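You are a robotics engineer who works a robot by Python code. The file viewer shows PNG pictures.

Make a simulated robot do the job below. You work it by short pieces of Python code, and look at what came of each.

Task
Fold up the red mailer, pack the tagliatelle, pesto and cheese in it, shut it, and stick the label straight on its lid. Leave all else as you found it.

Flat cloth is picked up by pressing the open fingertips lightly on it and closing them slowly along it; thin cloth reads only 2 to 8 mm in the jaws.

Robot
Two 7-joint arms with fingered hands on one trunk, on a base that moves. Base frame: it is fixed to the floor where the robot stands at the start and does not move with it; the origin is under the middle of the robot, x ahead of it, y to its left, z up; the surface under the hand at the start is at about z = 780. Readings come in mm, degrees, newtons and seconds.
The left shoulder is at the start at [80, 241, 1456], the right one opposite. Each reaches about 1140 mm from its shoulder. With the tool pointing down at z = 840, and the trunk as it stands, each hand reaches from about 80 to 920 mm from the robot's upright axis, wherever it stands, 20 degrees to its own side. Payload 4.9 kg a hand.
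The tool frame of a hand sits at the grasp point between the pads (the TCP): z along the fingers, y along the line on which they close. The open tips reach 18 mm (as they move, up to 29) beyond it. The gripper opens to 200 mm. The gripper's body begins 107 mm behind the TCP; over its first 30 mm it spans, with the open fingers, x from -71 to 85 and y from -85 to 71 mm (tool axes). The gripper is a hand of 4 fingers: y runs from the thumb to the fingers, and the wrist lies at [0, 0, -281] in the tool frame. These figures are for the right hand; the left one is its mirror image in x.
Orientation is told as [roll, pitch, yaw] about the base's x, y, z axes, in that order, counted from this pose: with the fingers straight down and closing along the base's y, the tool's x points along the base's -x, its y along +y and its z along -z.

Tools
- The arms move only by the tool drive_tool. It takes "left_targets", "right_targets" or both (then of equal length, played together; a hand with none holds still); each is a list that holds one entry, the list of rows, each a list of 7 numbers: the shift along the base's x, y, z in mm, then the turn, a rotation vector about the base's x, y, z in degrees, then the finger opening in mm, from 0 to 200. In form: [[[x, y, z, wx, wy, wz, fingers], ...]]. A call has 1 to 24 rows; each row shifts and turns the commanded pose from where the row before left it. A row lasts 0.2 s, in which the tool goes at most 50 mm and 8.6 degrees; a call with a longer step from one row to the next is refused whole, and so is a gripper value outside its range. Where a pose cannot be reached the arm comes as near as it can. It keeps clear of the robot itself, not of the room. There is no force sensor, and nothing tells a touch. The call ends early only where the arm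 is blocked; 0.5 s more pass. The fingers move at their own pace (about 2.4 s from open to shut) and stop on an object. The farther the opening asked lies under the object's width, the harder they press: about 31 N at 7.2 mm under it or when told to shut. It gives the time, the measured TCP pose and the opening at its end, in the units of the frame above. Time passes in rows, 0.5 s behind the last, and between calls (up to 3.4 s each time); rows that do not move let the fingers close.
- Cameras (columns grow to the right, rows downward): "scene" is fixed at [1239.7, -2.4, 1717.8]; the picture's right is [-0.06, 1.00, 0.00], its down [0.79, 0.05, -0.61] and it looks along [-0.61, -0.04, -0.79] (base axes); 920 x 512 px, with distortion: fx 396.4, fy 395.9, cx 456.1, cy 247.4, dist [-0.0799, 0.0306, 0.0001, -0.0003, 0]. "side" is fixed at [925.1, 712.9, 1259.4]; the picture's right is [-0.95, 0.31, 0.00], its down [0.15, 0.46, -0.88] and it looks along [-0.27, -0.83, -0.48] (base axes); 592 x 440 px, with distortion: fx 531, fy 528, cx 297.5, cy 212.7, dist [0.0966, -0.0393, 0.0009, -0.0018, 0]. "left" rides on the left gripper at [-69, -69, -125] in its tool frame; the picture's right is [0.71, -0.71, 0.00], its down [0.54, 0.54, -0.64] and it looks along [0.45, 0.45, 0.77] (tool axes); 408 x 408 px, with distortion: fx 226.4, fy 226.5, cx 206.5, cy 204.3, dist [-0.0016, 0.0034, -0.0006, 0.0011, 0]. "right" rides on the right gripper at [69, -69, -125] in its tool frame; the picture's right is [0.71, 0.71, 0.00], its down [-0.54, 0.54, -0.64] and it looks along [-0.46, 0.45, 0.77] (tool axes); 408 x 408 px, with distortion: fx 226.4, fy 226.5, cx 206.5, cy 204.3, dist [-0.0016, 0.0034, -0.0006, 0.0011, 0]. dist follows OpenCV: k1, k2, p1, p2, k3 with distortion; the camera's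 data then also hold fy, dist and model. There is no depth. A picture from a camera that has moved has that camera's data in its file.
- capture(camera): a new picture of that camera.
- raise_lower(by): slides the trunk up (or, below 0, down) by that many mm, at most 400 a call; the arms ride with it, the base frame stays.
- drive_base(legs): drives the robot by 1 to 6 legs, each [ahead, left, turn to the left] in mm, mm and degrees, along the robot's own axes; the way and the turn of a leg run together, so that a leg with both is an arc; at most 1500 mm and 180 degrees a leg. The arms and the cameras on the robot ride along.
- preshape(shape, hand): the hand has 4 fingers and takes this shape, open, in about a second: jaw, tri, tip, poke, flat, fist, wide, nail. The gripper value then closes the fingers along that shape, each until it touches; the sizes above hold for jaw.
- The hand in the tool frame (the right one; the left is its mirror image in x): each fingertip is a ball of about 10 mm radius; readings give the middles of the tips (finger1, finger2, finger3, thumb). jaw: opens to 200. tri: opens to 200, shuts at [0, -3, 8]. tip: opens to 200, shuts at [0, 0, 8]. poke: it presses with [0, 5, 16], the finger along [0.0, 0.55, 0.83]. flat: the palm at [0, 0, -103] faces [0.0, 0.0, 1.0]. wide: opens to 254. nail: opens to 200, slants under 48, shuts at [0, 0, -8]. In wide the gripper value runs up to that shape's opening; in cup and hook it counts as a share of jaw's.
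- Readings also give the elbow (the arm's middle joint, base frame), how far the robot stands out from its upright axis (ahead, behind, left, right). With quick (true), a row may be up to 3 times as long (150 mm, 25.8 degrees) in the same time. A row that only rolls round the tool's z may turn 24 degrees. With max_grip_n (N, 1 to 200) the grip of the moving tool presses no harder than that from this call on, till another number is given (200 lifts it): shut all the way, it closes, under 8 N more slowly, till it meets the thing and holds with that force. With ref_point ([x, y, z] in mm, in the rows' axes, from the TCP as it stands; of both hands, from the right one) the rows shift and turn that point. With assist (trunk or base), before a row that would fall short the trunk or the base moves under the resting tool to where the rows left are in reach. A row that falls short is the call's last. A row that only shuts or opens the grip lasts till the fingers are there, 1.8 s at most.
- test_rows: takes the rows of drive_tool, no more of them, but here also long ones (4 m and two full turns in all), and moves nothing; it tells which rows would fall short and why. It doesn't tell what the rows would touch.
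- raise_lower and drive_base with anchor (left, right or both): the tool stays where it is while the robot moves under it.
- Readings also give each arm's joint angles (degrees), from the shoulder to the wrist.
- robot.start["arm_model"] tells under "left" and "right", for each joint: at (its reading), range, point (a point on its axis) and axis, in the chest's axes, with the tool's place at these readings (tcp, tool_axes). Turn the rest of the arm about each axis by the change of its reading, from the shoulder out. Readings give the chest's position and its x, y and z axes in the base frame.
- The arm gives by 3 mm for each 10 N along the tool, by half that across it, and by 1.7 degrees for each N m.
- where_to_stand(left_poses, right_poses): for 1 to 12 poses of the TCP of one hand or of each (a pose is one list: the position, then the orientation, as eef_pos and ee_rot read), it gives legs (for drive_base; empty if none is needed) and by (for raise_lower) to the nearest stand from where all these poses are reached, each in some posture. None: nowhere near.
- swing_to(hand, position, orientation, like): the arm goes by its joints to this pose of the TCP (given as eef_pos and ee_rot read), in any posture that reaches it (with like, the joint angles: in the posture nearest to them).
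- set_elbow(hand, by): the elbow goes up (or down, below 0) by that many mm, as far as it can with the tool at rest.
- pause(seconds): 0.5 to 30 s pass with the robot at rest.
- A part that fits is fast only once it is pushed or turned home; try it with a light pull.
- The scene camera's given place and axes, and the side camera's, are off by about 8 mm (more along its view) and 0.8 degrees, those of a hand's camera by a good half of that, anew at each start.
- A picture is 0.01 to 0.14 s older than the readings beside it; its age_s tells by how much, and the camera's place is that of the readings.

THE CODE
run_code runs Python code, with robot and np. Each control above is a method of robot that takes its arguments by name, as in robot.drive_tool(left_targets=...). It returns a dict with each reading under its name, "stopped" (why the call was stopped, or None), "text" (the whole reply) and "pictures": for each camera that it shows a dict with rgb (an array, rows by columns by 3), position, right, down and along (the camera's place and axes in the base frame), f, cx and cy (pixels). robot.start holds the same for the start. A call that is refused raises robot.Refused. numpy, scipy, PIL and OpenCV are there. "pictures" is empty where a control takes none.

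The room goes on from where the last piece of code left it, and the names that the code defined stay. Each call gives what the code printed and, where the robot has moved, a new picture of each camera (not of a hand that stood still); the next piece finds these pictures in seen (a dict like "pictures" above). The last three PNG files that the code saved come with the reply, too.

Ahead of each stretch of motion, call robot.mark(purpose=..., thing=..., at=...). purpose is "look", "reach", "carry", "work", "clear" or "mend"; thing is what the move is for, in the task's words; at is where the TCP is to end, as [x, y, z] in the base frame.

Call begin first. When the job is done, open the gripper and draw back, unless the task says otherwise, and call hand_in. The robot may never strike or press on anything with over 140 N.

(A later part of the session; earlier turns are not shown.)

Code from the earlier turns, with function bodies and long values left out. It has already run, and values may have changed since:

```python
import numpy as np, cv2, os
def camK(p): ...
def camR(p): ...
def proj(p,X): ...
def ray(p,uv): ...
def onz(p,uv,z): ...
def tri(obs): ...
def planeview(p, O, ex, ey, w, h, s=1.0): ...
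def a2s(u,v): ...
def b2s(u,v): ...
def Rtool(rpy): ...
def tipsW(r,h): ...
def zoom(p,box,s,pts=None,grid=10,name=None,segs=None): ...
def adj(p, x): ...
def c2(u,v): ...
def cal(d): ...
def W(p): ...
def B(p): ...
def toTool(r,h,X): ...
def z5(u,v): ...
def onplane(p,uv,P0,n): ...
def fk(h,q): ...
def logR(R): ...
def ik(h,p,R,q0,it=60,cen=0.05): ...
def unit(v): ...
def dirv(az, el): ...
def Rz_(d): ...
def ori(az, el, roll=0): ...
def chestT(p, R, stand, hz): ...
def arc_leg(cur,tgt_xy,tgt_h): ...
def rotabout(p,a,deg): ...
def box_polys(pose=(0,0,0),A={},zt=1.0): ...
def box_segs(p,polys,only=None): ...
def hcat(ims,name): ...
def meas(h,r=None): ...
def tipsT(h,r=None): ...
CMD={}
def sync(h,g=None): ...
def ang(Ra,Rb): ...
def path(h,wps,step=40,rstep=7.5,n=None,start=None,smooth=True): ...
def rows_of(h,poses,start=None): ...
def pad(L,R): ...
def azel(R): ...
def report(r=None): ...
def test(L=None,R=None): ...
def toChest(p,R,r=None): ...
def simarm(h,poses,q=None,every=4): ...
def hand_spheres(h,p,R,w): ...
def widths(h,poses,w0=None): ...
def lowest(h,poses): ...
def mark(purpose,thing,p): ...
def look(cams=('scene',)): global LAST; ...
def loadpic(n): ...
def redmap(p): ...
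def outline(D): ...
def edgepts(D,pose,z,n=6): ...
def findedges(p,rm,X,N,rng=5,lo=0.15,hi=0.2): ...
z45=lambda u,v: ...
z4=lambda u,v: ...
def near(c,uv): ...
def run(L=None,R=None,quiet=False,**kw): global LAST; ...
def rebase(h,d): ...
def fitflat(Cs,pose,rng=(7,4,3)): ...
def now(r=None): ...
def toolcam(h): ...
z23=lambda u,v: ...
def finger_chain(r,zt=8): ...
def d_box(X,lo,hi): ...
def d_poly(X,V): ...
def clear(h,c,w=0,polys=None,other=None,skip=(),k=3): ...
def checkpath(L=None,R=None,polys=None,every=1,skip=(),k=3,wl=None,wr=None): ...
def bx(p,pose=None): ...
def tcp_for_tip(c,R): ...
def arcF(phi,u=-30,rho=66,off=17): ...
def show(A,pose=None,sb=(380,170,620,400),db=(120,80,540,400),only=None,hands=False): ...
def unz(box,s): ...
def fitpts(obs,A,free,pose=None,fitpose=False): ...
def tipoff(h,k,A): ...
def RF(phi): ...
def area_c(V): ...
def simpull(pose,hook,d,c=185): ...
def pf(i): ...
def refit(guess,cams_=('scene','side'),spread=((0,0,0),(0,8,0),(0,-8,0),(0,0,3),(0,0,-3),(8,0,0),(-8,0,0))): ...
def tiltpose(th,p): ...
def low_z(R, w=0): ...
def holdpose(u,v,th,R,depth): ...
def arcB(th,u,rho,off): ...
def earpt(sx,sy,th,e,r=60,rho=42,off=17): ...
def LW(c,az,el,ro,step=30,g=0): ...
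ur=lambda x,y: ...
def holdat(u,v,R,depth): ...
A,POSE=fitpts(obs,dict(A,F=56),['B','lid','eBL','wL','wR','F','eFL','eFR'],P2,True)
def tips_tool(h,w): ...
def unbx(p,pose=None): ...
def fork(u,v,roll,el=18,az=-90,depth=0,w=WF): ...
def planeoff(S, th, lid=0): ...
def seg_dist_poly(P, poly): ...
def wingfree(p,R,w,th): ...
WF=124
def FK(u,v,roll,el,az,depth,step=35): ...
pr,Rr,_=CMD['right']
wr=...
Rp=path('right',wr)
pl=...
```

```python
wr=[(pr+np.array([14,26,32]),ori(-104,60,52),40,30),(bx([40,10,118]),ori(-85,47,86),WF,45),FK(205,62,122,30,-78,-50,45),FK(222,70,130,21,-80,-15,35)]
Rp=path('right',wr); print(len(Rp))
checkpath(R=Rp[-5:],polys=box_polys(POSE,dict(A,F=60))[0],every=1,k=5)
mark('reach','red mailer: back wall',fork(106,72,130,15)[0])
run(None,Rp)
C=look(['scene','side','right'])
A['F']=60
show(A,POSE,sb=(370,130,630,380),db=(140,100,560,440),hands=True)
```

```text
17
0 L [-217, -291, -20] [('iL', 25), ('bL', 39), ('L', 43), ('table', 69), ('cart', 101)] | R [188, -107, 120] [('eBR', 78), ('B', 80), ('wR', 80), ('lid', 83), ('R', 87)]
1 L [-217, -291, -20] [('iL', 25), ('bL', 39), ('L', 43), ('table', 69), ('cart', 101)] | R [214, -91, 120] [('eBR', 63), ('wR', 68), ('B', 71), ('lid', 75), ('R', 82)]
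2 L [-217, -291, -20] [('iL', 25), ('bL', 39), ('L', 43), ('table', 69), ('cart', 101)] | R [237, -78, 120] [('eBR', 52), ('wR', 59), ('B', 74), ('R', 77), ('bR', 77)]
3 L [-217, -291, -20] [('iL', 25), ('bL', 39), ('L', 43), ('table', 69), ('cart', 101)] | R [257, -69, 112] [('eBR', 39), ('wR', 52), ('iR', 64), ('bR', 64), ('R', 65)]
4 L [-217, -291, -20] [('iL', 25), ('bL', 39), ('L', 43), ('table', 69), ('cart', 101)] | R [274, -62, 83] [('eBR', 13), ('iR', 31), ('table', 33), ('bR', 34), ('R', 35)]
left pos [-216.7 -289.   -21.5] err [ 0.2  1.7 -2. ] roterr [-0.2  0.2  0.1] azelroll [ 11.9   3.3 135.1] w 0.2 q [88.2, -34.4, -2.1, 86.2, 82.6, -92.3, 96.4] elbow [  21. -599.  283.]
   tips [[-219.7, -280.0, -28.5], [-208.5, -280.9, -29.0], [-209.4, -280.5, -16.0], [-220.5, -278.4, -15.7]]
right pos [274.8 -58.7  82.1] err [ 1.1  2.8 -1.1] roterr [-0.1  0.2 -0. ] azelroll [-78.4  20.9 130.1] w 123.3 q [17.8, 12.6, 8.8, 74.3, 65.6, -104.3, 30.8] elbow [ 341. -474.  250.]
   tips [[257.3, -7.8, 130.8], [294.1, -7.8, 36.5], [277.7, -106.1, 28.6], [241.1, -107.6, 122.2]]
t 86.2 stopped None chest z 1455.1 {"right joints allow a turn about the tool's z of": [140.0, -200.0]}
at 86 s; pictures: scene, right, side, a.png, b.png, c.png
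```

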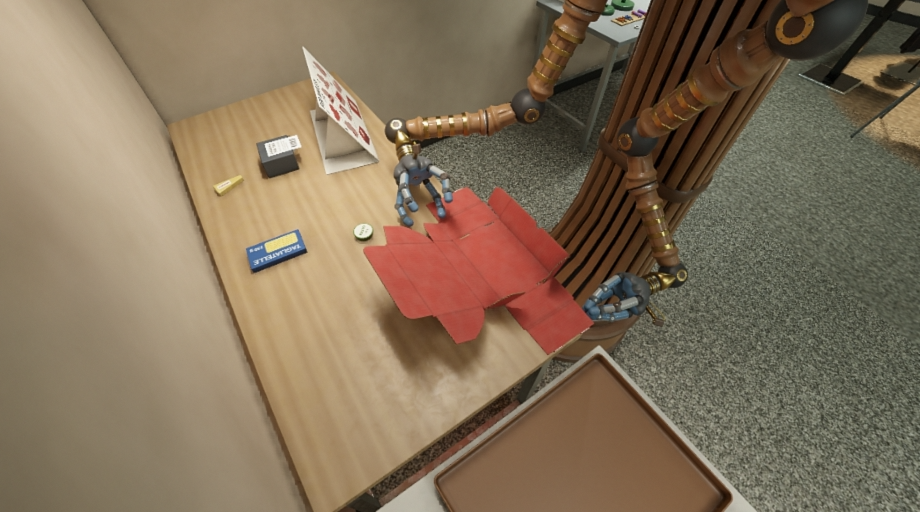

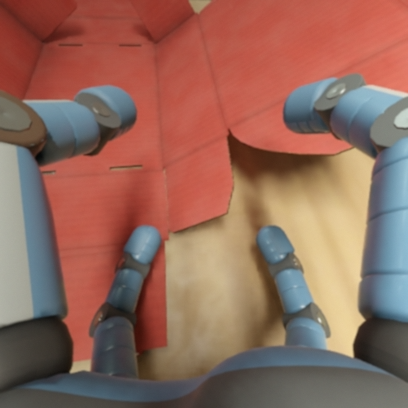

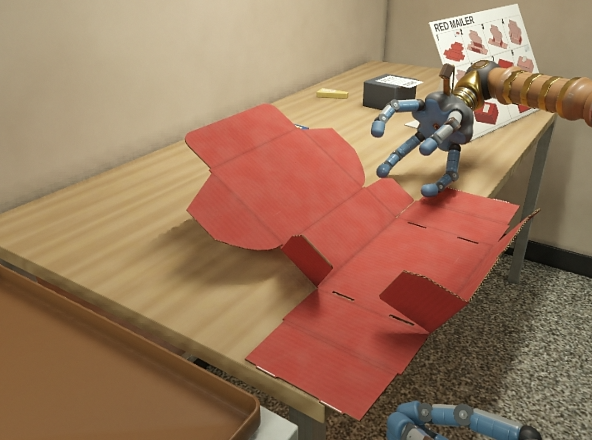

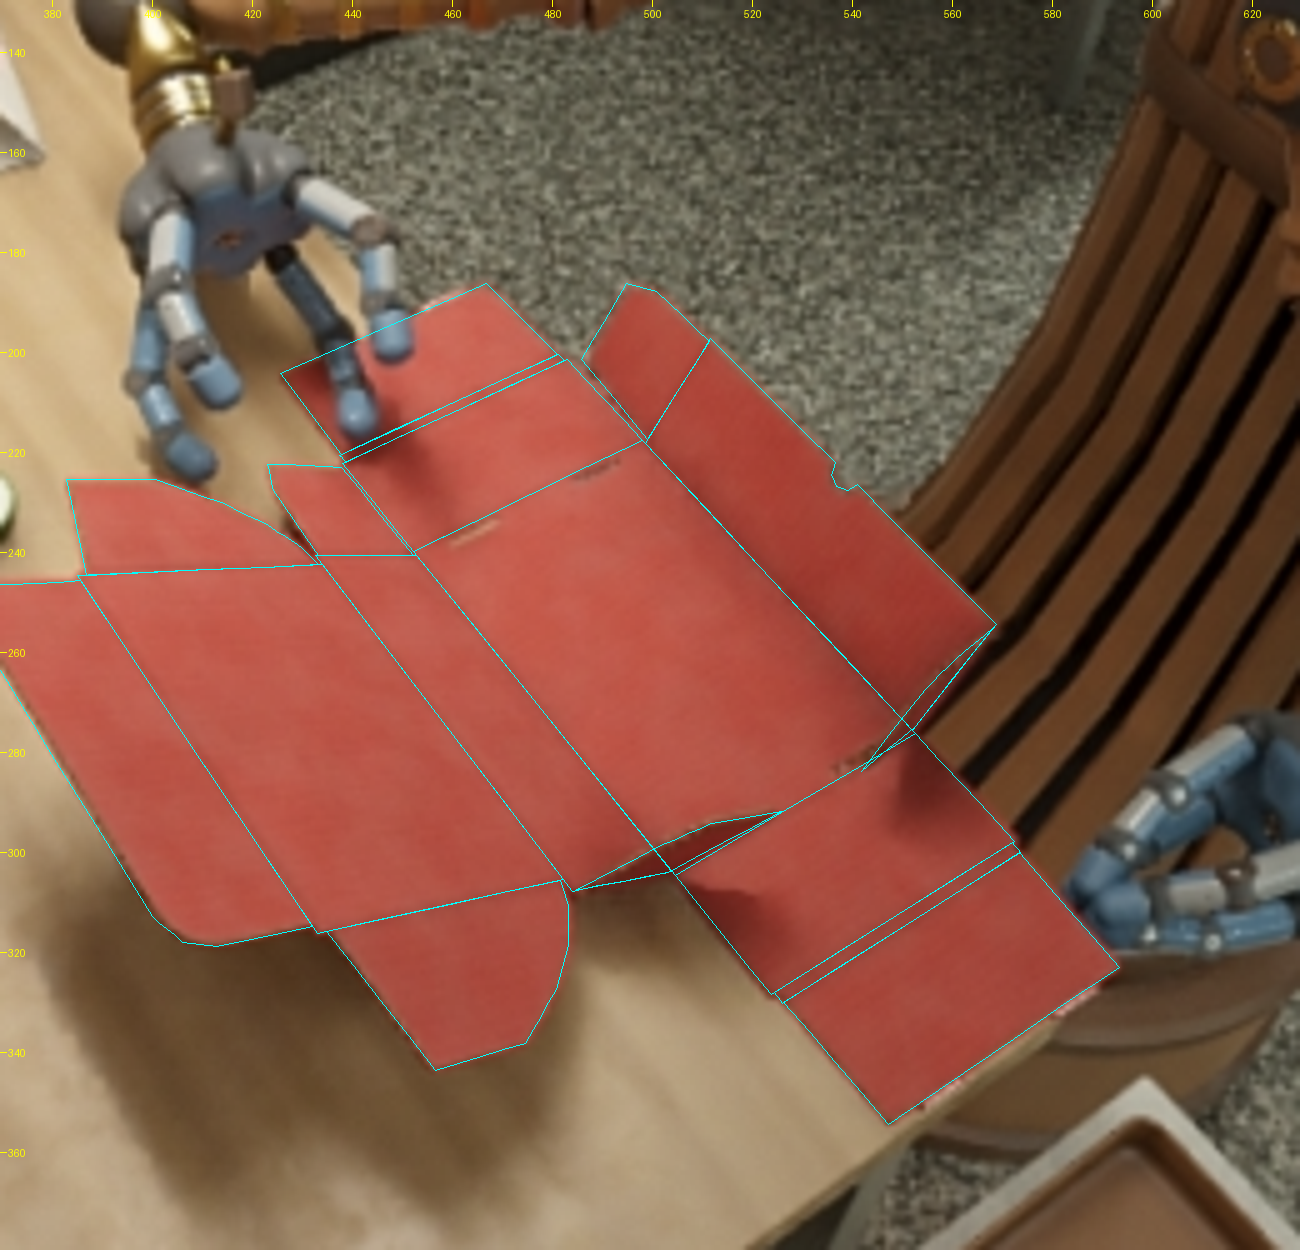

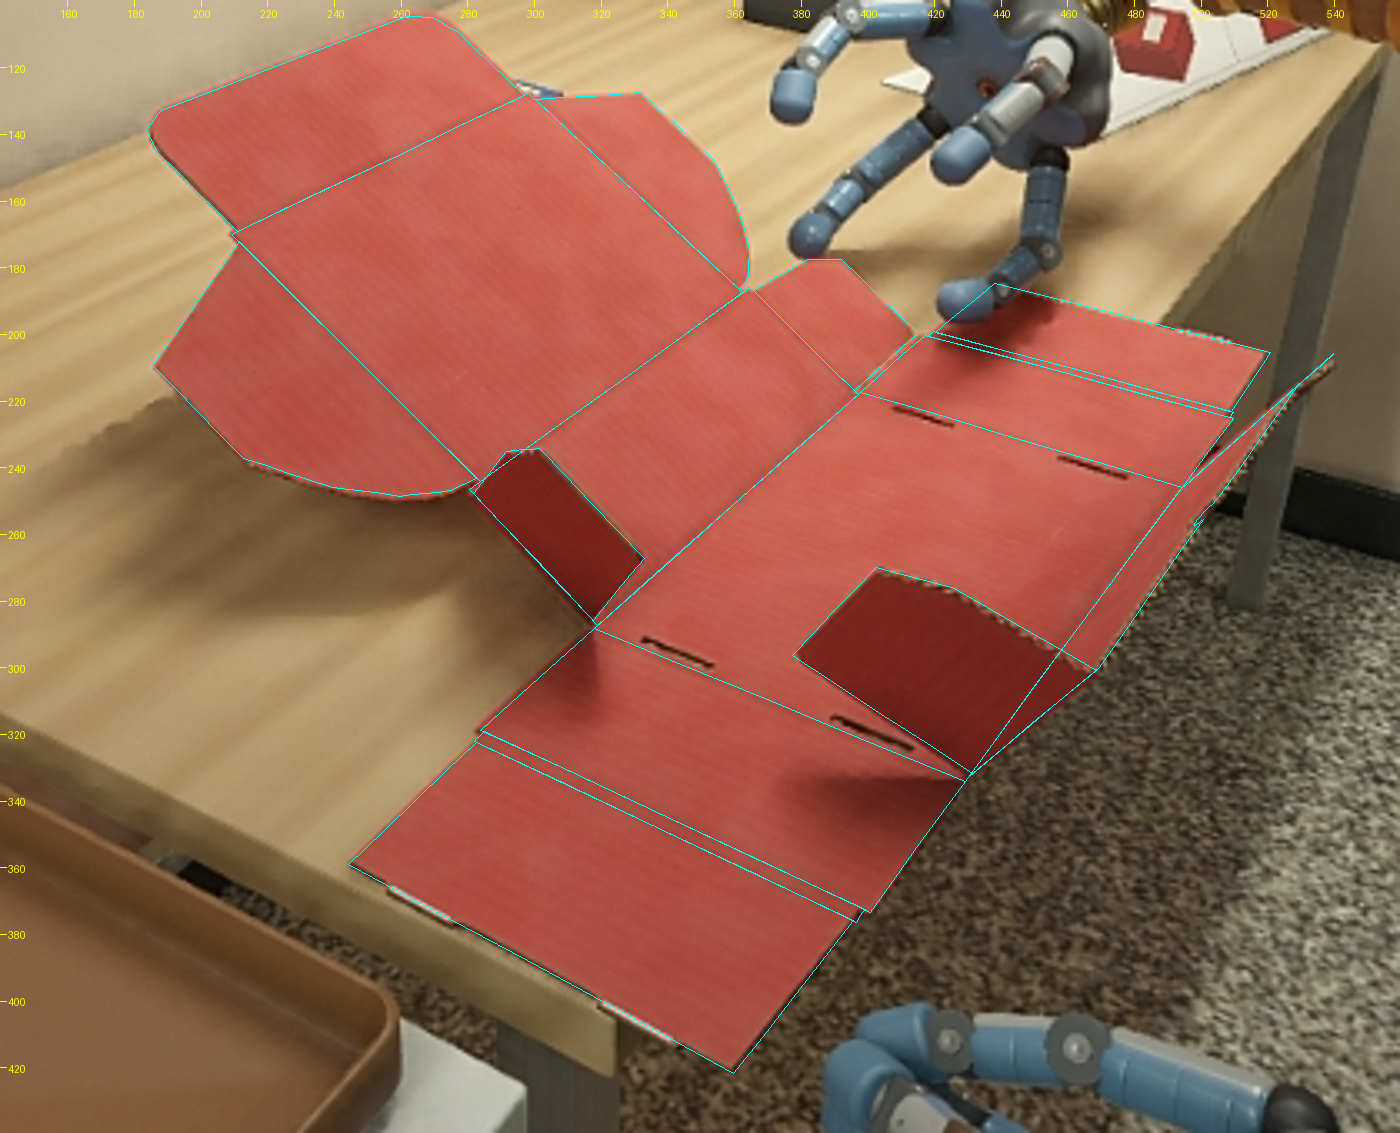

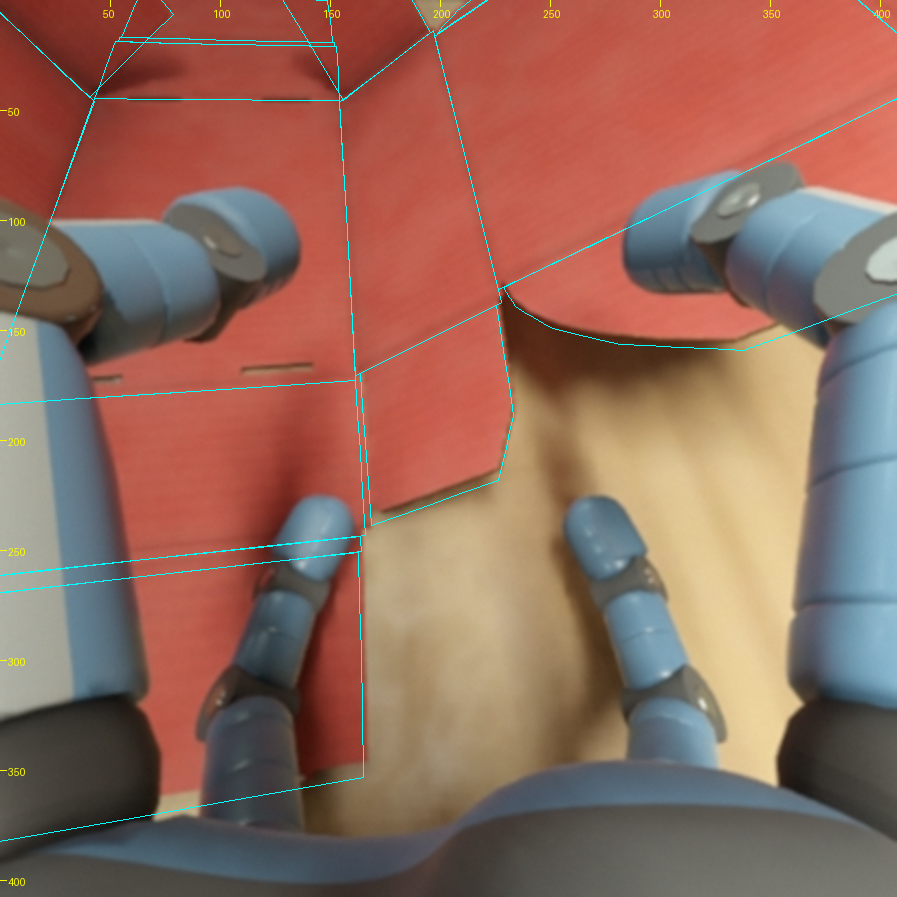

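```python
wr=[FK(170,70,130,17,-85,-9,30),FK(122,70,130,15,-90,-6,25),FK(106,70,130,15,-90,-2,12),FK(105,70,129,15,-90,5,8)]
Rp=path('right',wr); print(len(Rp))
checkpath(R=Rp,polys=box_polys(POSE,A)[0],every=1,k=5)
mark('reach','red mailer: back wall',wr[-1][0])
run(None,Rp)
C=look(['scene','side','right'])
show(A,POSE,sb=(370,130,630,380),db=(200,100,560,340),hands=True)
```

```text
6
0 L [-217, -291, -20] [('iL', 25), ('bL', 39), ('L', 43), ('table', 69), ('cart', 101)] | R [243, -61, 81] [('R', 12), ('bR', 12), ('iR', 13), ('table', 14), ('eBR', 14)]
1 L [-217, -291, -20] [('iL', 25), ('bL', 39), ('L', 43), ('table', 69), ('cart', 101)] | R [215, -61, 79] [('R', 9), ('table', 11), ('eBR', 12), ('bR', 14), ('iR', 16)]
2 L [-217, -291, -20] [('iL', 25), ('bL', 39), ('L', 43), ('table', 69), ('cart', 101)] | R [188, -60, 78] [('R', 8), ('table', 10), ('wR', 10), ('eBR', 11), ('base', 11)]
3 L [-217, -291, -20] [('iL', 25), ('bL', 39), ('L', 43), ('table', 69), ('cart', 101)] | R [168, -60, 77] [('R', 6), ('table', 8), ('base', 8), ('lid', 11), ('wR', 11)]
4 L [-217, -291, -20] [('iL', 25), ('bL', 39), ('L', 43), ('table', 69), ('cart', 101)] | R [156, -60, 74] [('base', 3), ('R', 3), ('table', 5), ('eBR', 9), ('wR', 11)]
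5 L [-217, -291, -20] [('iL', 25), ('bL', 39), ('L', 43), ('table', 69), ('cart', 101)] | R [154, -60, 68] [('base', -5), ('R', -4), ('table', -3), ('eBR', 6), ('B', 8)]
left pos [-215.  -287.1  -20.7] err [ 1.8  3.6 -1.2] roterr [-0.4  0.2  0. ] azelroll [ 12.    3.4 135.1] w 0.2 q [88.2, -34.4, -2.2, 86.1, 82.6, -92.2, 96.3] elbow [  20. -597.  282.]
   tips [[-218.0, -278.1, -27.7], [-206.8, -279.0, -28.2], [-207.7, -278.6, -15.2], [-218.9, -276.5, -15.0]]
right pos [157.3 -59.5  68.8] err [3.3 0.9 1.3] roterr [-0.8 -0.7 -0.1] azelroll [-88.5  15.7 129.8] w 121.7 q [9.4, 14.6, 4.5, 66.1, 70.8, -100.8, 26.6] elbow [ 318. -452.  254.]
   tips [[135.5, -13.0, 120.0], [163.1, -5.7, 22.9], [161.3, -106.1, 19.9], [136.5, -114.0, 110.5]]
t 87.9 stopped None chest z 1455.2 {"right joints allow a turn about the tool's z of": [140.0, -190.0]}
at 88 s; pictures: scene, right, side, a.png, b.png, c.png
```

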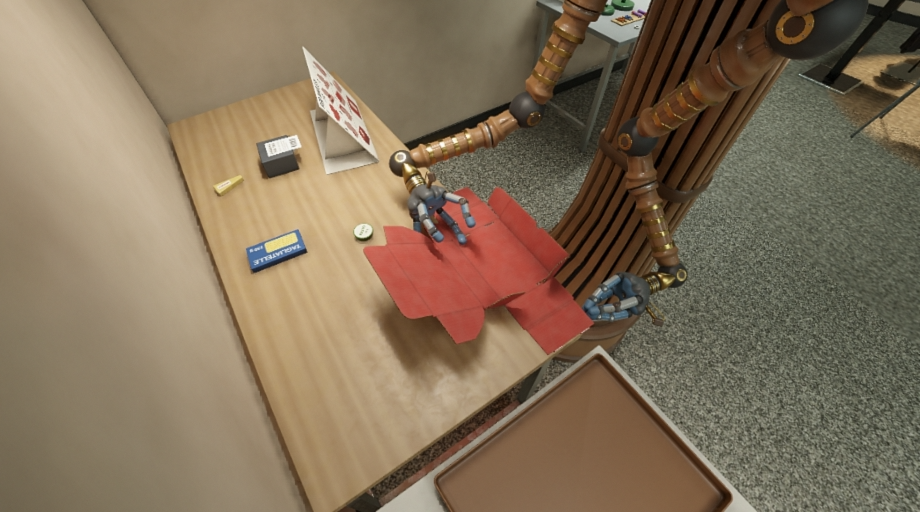

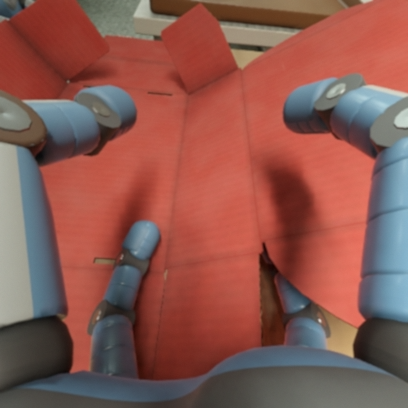

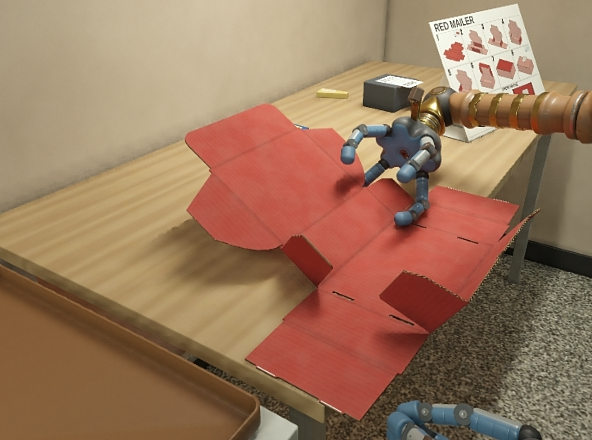

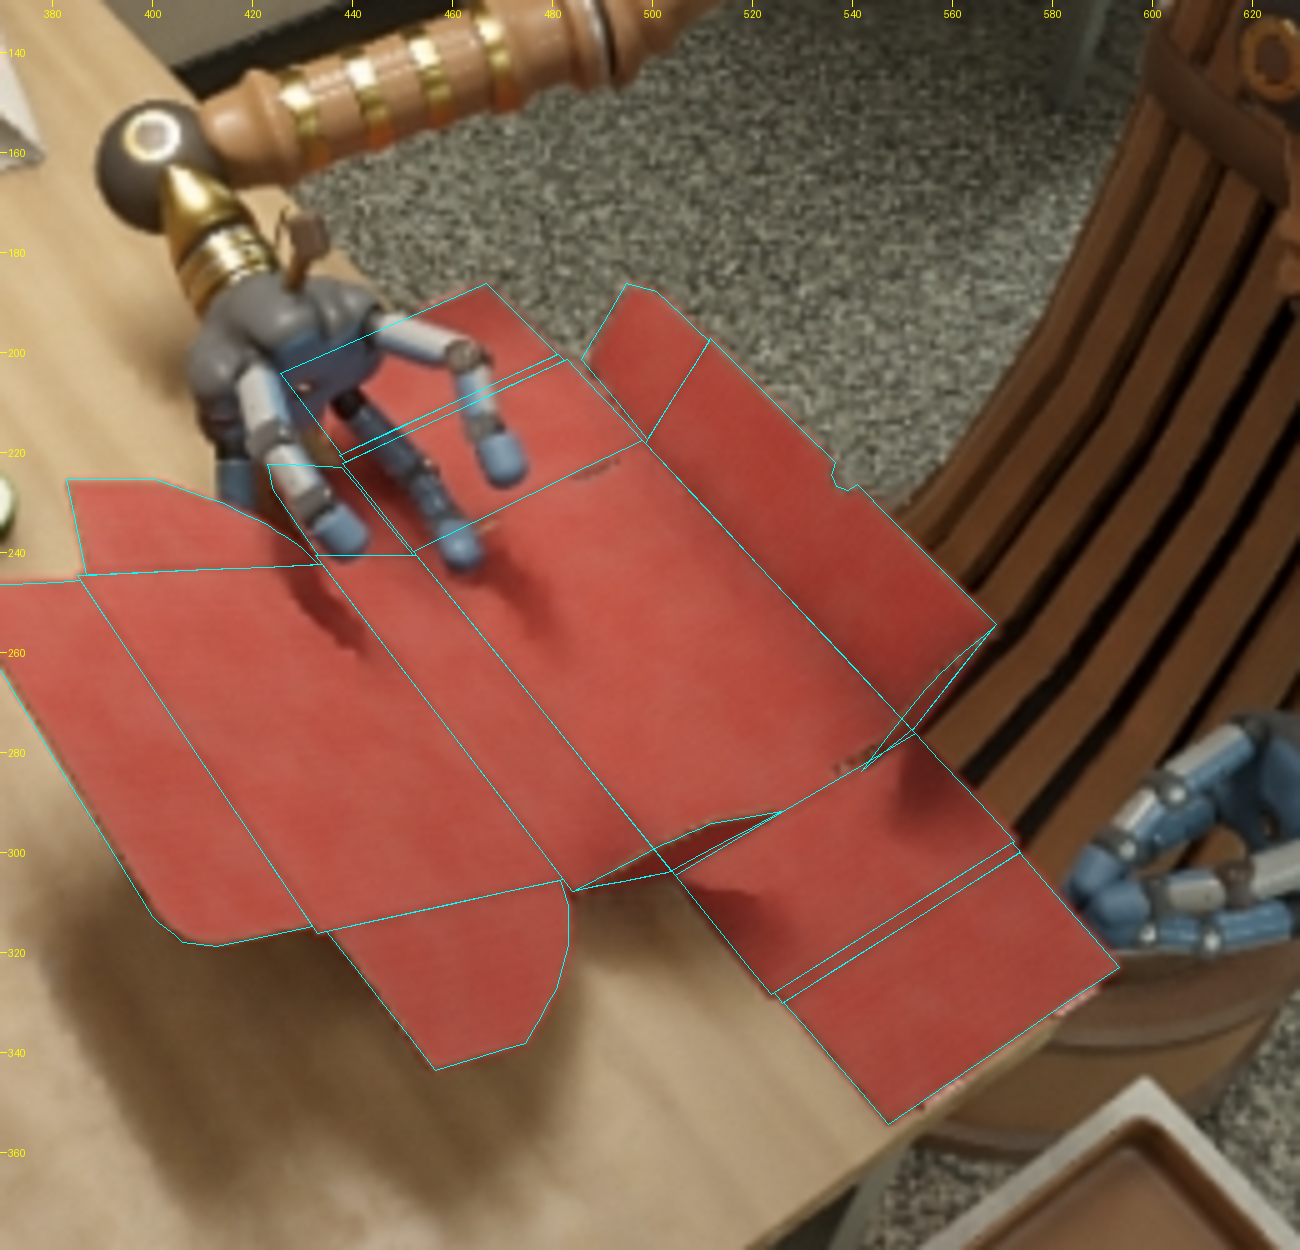

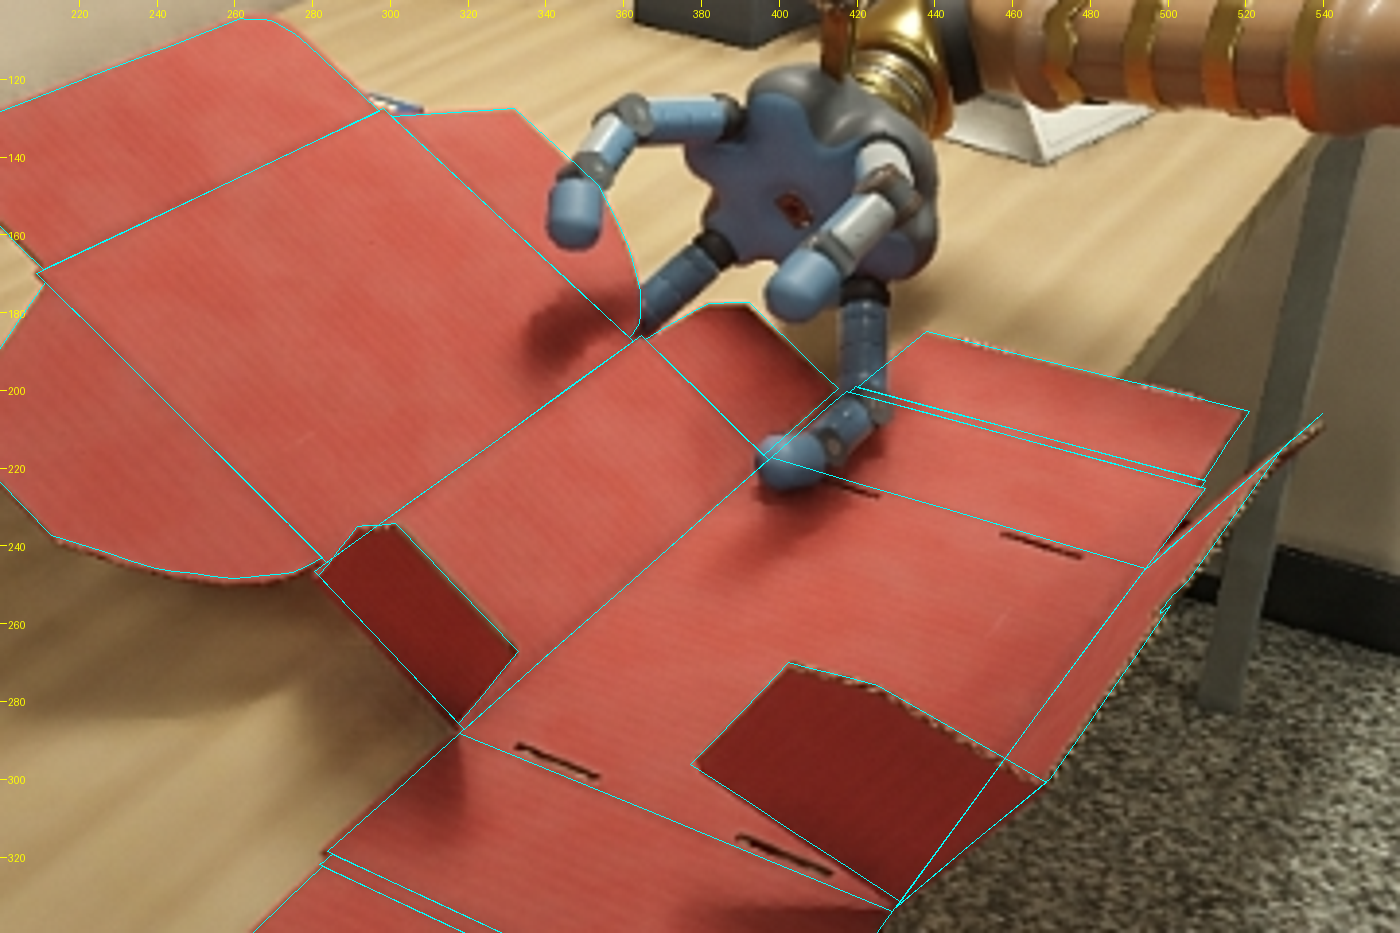

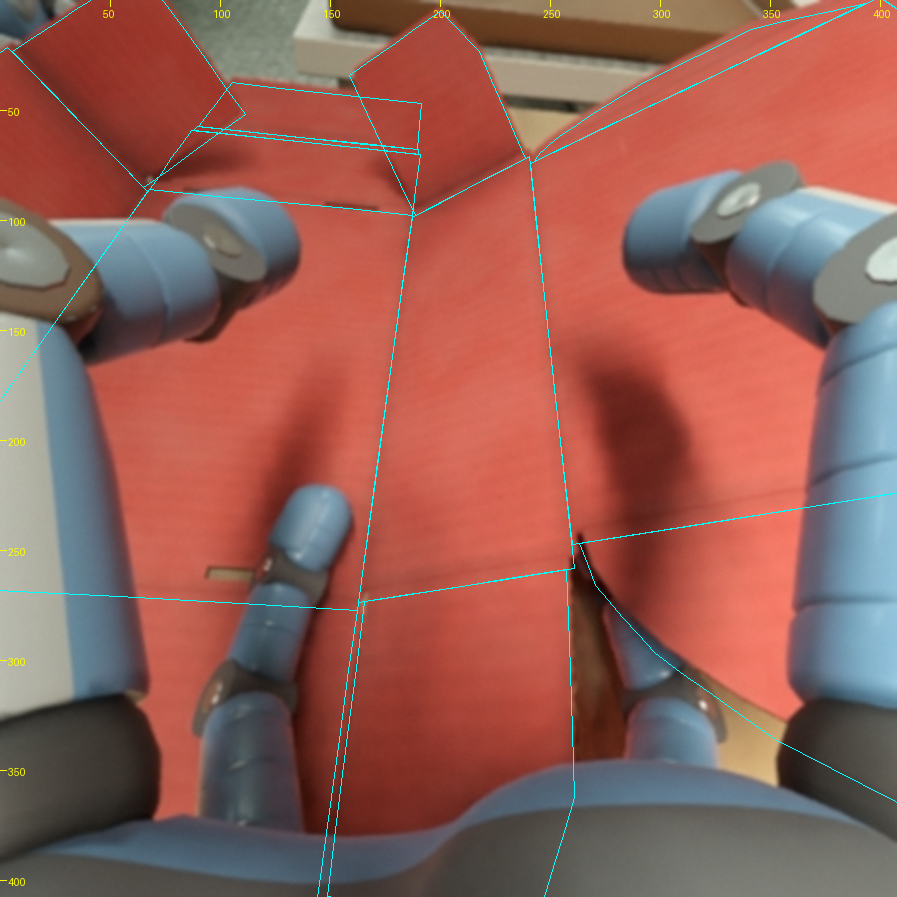

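```python
wr=[FK(105,68,116,15,-90,5.5,15),FK(105,65.5,102,16,-90,6,15),FK(105,63,90,17,-90,6,15),FK(105,61.5,81,17,-90,6,15)]
Rp=path('right',wr,rstep=5.5); print(len(Rp))
mark('work','red mailer: back wall',wr[-1][0])
run(None,Rp)
C=look(['scene','side','right','left'])
A['B']=76
show(A,POSE,sb=(370,130,630,380),db=(200,20,560,440),hands=True)
```

```text
9
left pos [-215.7 -287.3  -20.7] err [ 1.2  3.5 -1.2] roterr [-0.2  0.3  0.2] azelroll [ 11.7   3.3 135.2] w 0.2 q [88.2, -34.4, -2.4, 86.1, 82.5, -92.1, 96.3] elbow [  23. -599.  283.]
   tips [[-218.7, -278.3, -27.7], [-207.5, -279.1, -28.2], [-208.4, -278.8, -15.2], [-219.6, -276.6, -14.9]]
right pos [ 146.6 -125.7   85.7] err [ 0.8 -0.4  3.7] roterr [-0.8 -0.1 -0.6] azelroll [-88.   17.1  81.9] w 122.0 q [10.1, 4.3, 3.6, 82.7, 71.5, -101.9, -15.2] elbow [ 304. -530.  232.]
   tips [[117.3, -135.1, 151.4], [137.3, -55.2, 94.0], [157.8, -114.8, 20.2], [140.1, -196.1, 73.6]]
t 90.2 stopped None chest z 1456.0 {"right joints allow a turn about the tool's z of": [190.0, -150.0]}
at 90 s; pictures: scene, right, side, a.png, b.png, c.png
```

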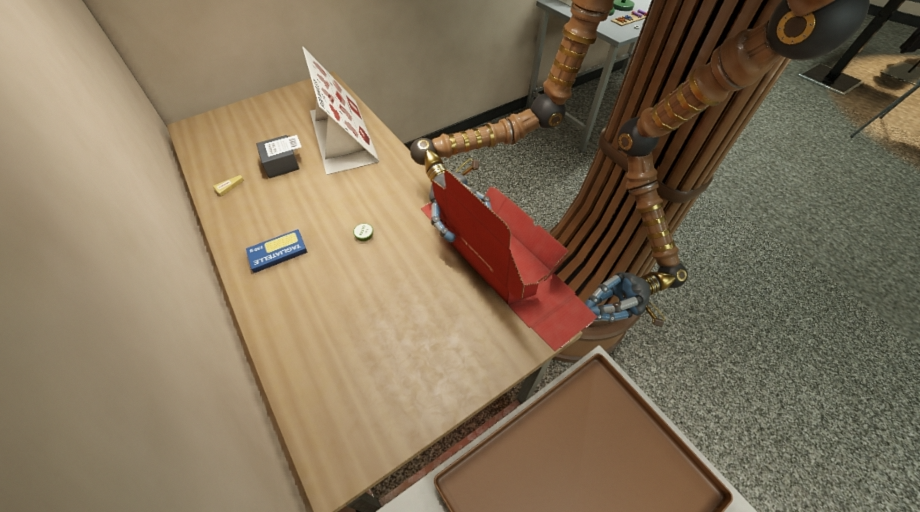

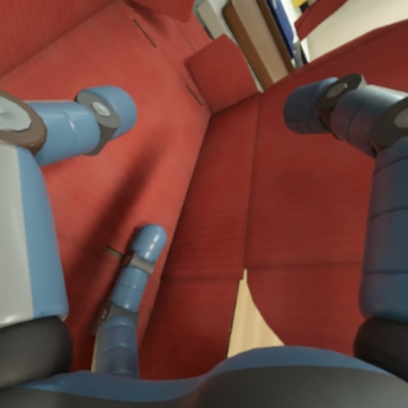

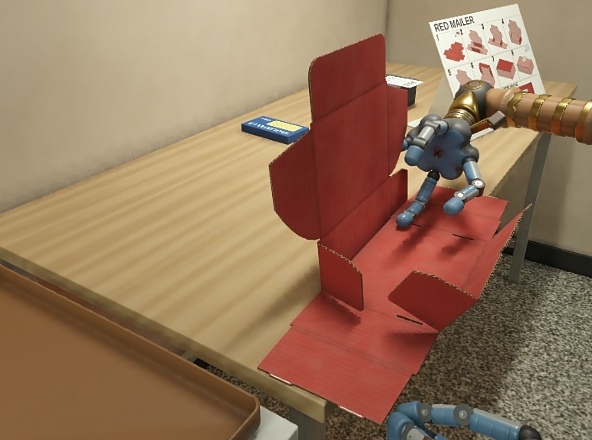

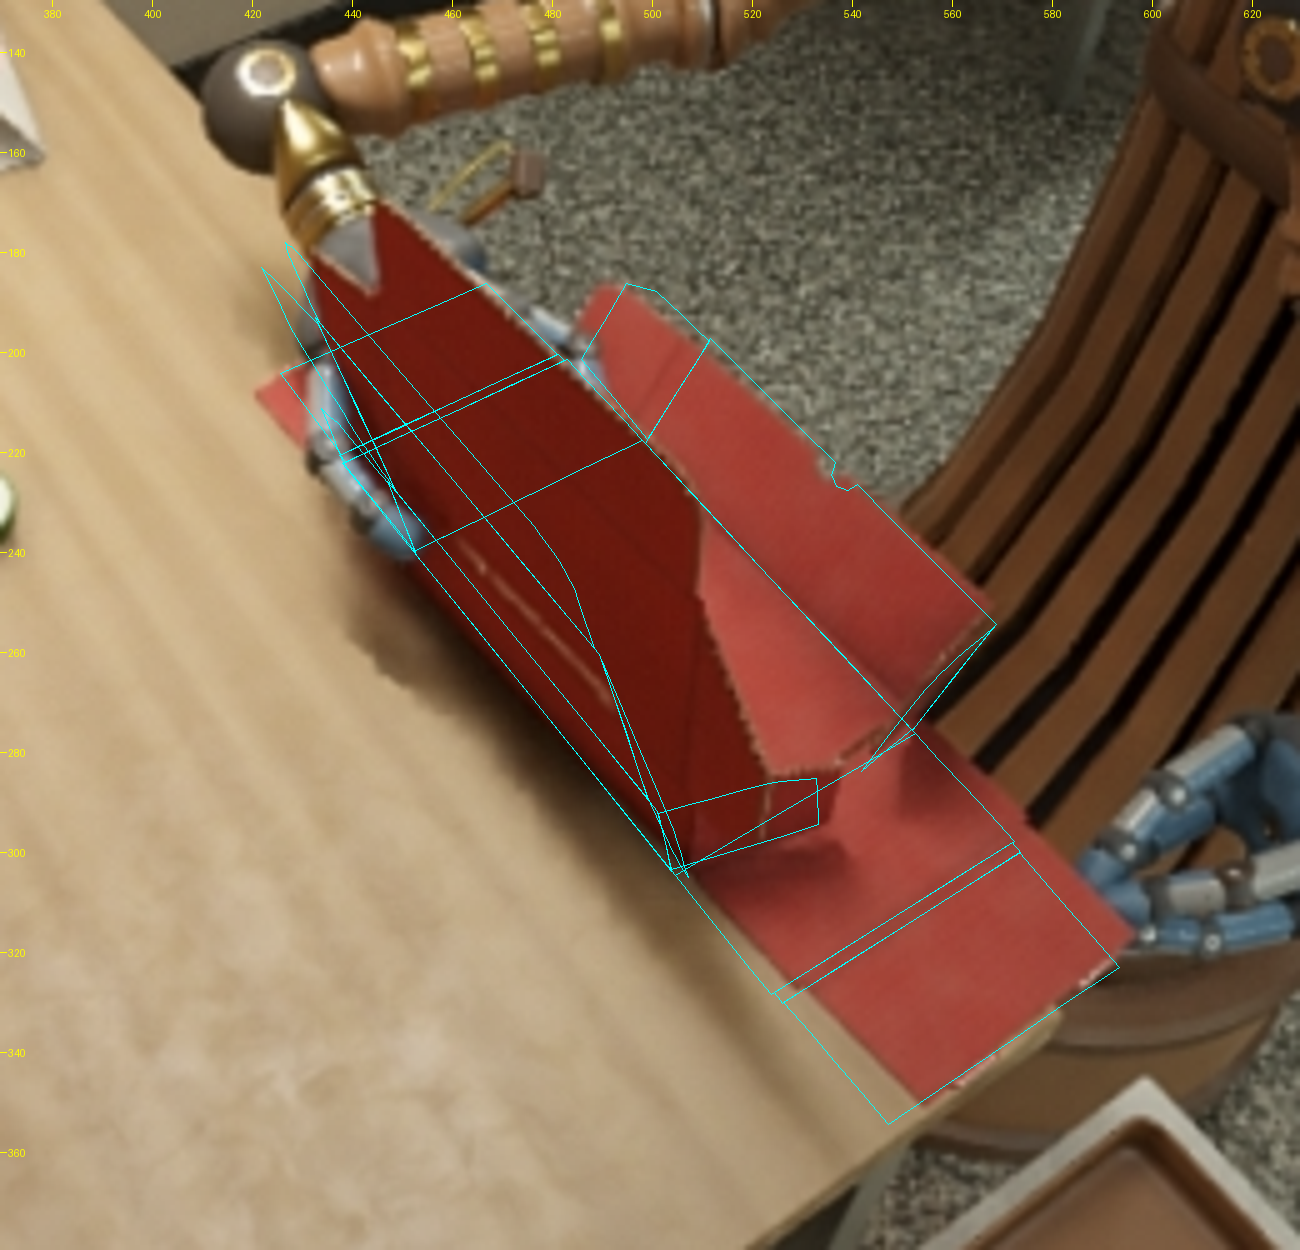

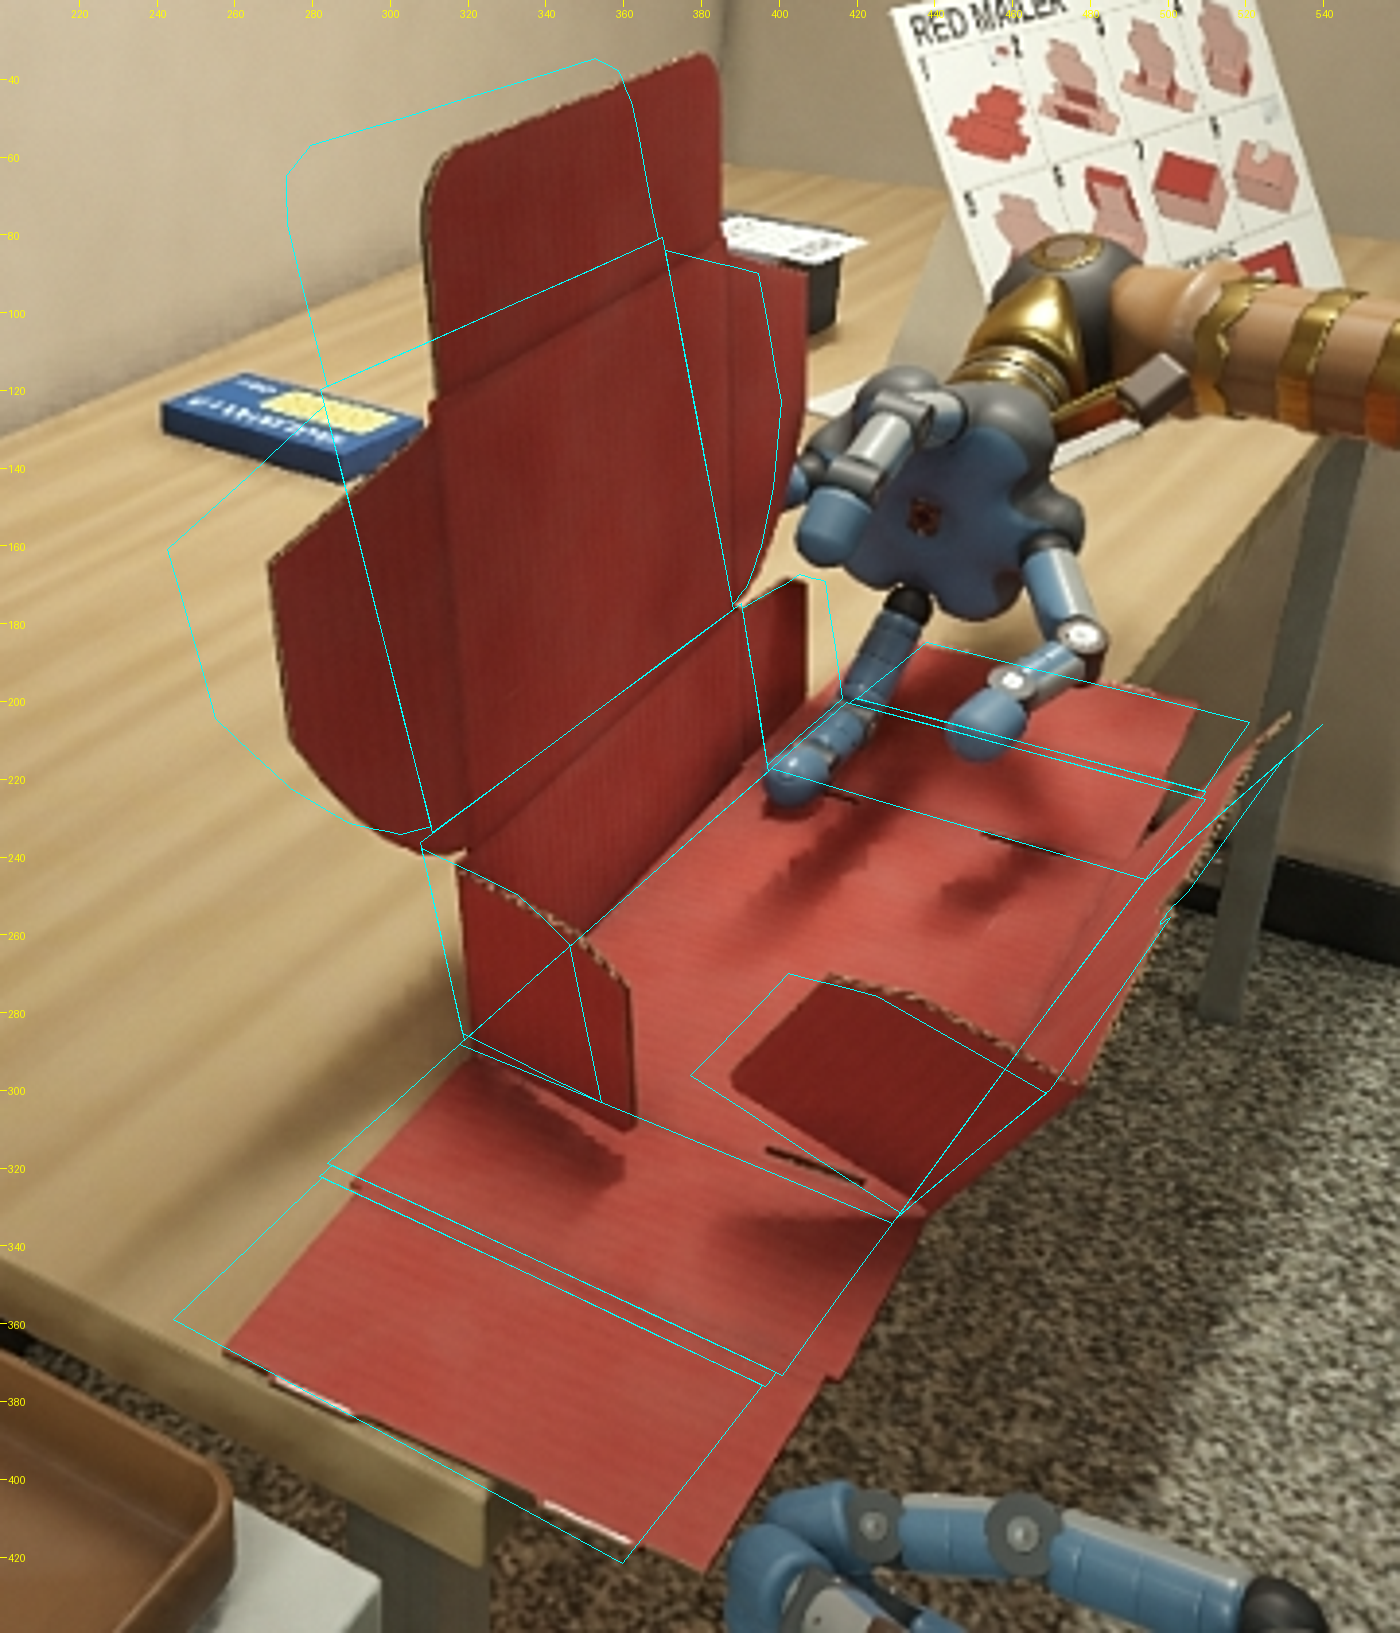

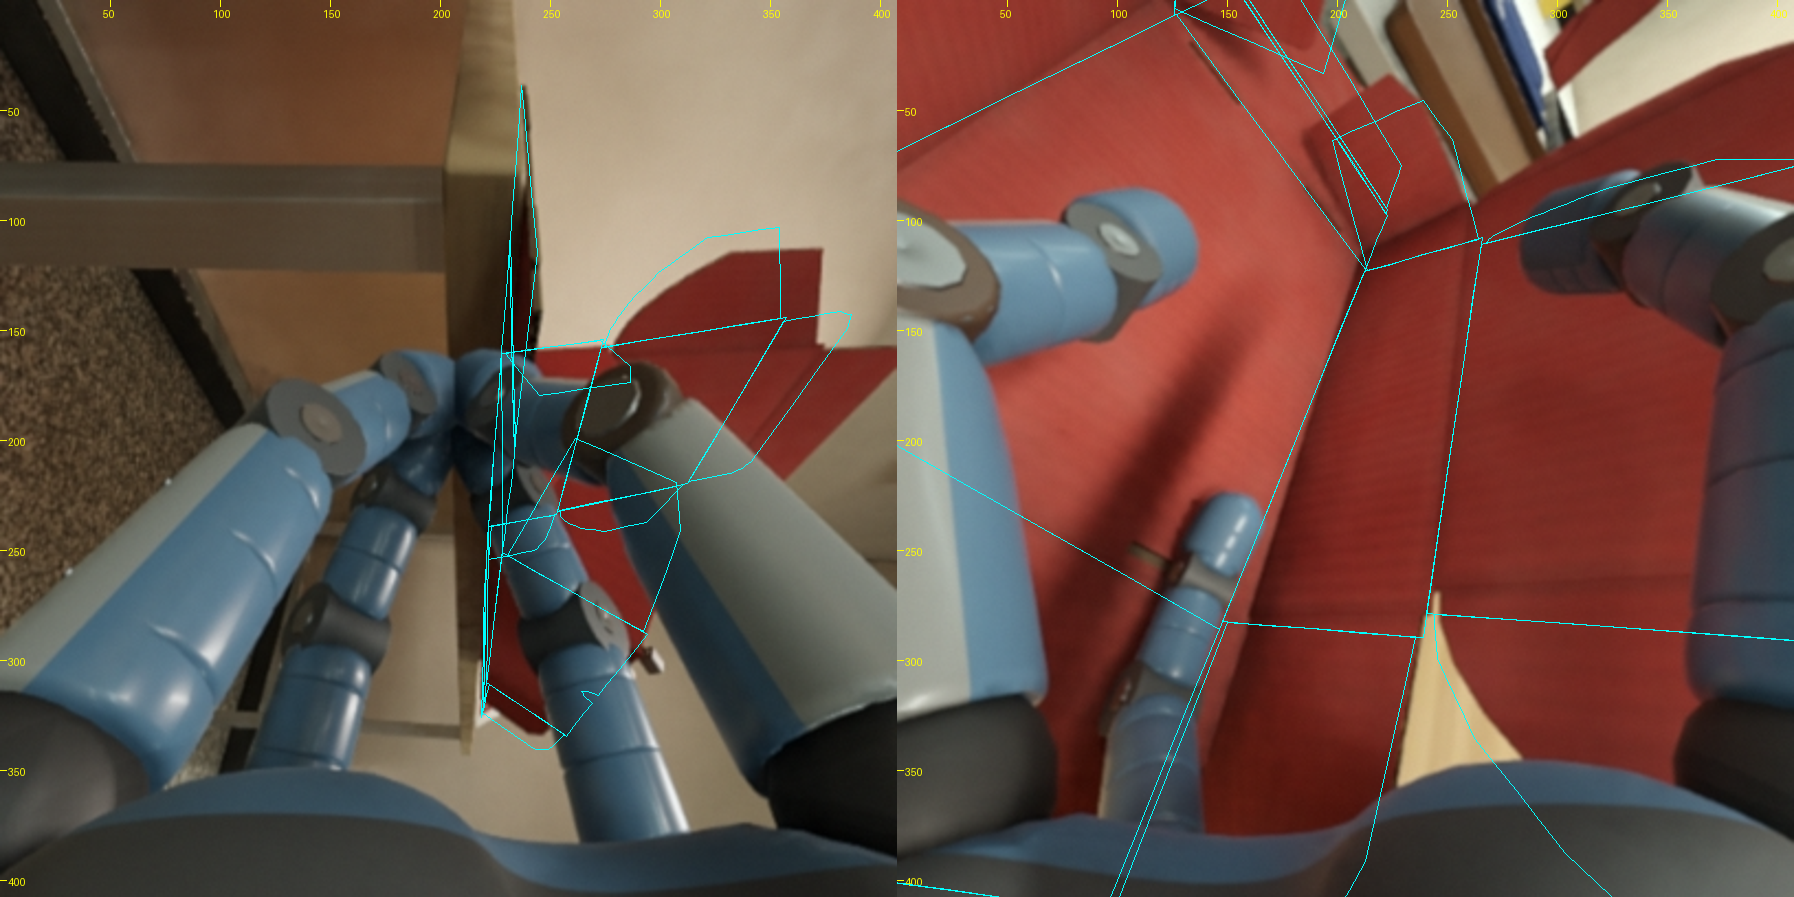

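```python
ua=unz((370,130,630,380),5); ub=unz((200,20,560,440),1400/360)
obs=[('side','base',(-126,-45.5),ub(816,1166)),
('scene','iR',(303.5,81),ua(254,393)),('scene','iL',(-303.5,81),ua(922,1108)),('scene','iL',(-303.5,-81),ua(1137,935)),('side','iL',(-303.5,81),ub(222,1354)),('side','iL',(-303.5,-81),ub(705,1572)),('side','L',(-215.5,-86),ub(840,1380)),('side','iR',(303.5,-81),ub(1198,706)),('side','L',(-215.5,86),ub(350,1185)),
('side','lid',(-121,337.5),ub(428,403)),('side','lid',(121,337.5),ub(727,238)),('scene','wL',(-196,305),ua(768,768)),('side','wL',(-196,305),ub(268,562)),('side','wR',(196,305),ub(808,272)),('side','B',(-129,169.5),ub(457,862)),('side','B',(129,169.5),ub(741,607)),
('side','eBL',(-211.9,89.5),ub(634,1128)),('side','eBL',(-211.9,151),ub(628,990)),
('side','eFL',(-211.9,-89.5),ub(731,1081)),('side','eFL',(-211.9,-151),ub(828,975)),('side','F',(-129,-169),ub(1085,1083)),('scene','eFR',(211.9,-151),ua(600,283)),
]
A,POSE=fitpts(obs,dict(A,B=84),['B','lid','eBL','wL','wR','F','eFL','eFR'],POSE+np.array([0,0,3.5]),True)
pl=box_polys(POSE,A)[0]
print(pl['iL'],pl['L']); print(unbx(pl['eBL']),unbx(pl['eFL']))
print(clear('right',meas('right')[:2],122,pl,k=6)); print(clear('left',meas('left')[:2],0,pl,k=4))
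```

```text
{'B': 84.4, 'lid': -0.2, 'eBL': 70.5, 'wL': -15.9, 'wR': 5.5, 'F': 59.4, 'eFL': 74.4, 'eFR': -8.3} [  54.3 -171.5    2.5] [-0.2  0.3 -0.4 -0.   0.3  0.1 -0.2  0.2 -1.2 -0.1  0.4  2.  -0.6 -0.4  1.3 -0.4  1.2 -0.   0.8 -1.2 -0.6 -1.4  0.9  2.2 -0.1 -0.5  0.  -0.7  0.6 -0.8 -0.4
 -0.8  0.4  2.7 -0.1 -0.8 -2.1 -0.4 -0.1  0.1  1.3 -0.3 -0.   0.3]
[[-164.3 -264.3    1. ]
 [-245.3 -265.4    1. ]
 [-252.4 -104.5    1. ]
 [-171.6  -98.4    1. ]] [[ -73.7 -263.2    1. ]
 [-157.1 -266.9    1. ]
 [-164.8  -95.1    1. ]
 [ -81.4  -91.4    1. ]]
[[-129.    86.3    4. ]
 [-156.7    8.6   12.1]
 [-156.7   14.6   73.3]
 [-148.4   39.1   83. ]
 [-129.    93.9   81.6]] [[-129.   -87.5    3.6]
 [-151.3  -19.1   44.7]
 [-151.3  -50.4   97.6]
 [-144.6  -77.1   95.7]
 [-129.  -127.2   70.7]]
[('wR', -2), ('base', -1), ('R', -1), ('table', 1), ('lid', 6), ('B', 9)]
[('iL', 8), ('bL', 36), ('L', 42), ('table', 65)]
at 90 s; pictures: none, as the robot has not moved
```

```python
def rollpt(sx,phi,beta,s,v,off=17):
    e=lambda a: np.array([sx*np.cos(np.radians(a)),0,np.sin(np.radians(a))])
    n=lambda a: np.array([sx*np.sin(np.radians(a)),0,-np.cos(np.radians(a))])
    return bx(np.array([sx*132,v,1.])+83.5*e(phi)+7*e(phi+beta/2)+s*e(phi+beta)+off*n(phi+beta))
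def rollA(sx,phi,beta,base=None):
    s='L' if sx<0 else 'R'; d=dict(A if base is None else base); d[s]=phi; d['b'+s]=beta/2; d['i'+s]=beta/2; return d
spec=[(0,0,48,-85,38,12,-2),(0,0,48,-54,34,13,-6),(3,1,48,-52,21,15,-6),(12,5,48,-46,19,26,-6),(24,13,48,-30,17,42,-4)]
wl=[]
for phi,beta,s,v,off,az,el in spec:
    wl.append(LW(rollpt(-1,phi,beta,s,v,off),az,el,135,22))
    print(phi,wl[-1][0],clear('left',wl[-1][:2],0,box_polys(POSE,rollA(-1,phi,beta))[0],k=4))
Lp=path('left',wl); print(len(Lp)); test(Lp)
```

```text
0 [-214.  -277.2  -37.3] [('iL', 16), ('bL', 36), ('L', 40), ('table', 56)]
0 [-215.5 -246.1  -33.9] [('iL', 2), ('table', 25), ('bL', 28), ('L', 34)]
3 [-217.1 -244.1  -12.7] [('iL', -8), ('table', 22), ('bL', 26), ('L', 33)]
12 [-219.2 -237.5   15. ] [('iL', -11), ('table', 16), ('bL', 35), ('L', 42)]
24 [-213.  -219.8   53.2] [('iL', -7), ('table', 24), ('cart', 28), ('bL', 33)]
8
8 rows: every row is in reach
left fingertips at the last pose, as now bent (base frame): [[736.0, 293.0, 826.0], [724.0, 292.0, 826.0], [725.0, 293.0, 838.0], [737.0, 293.0, 839.0]]
at 90 s; pictures: scene, side
```

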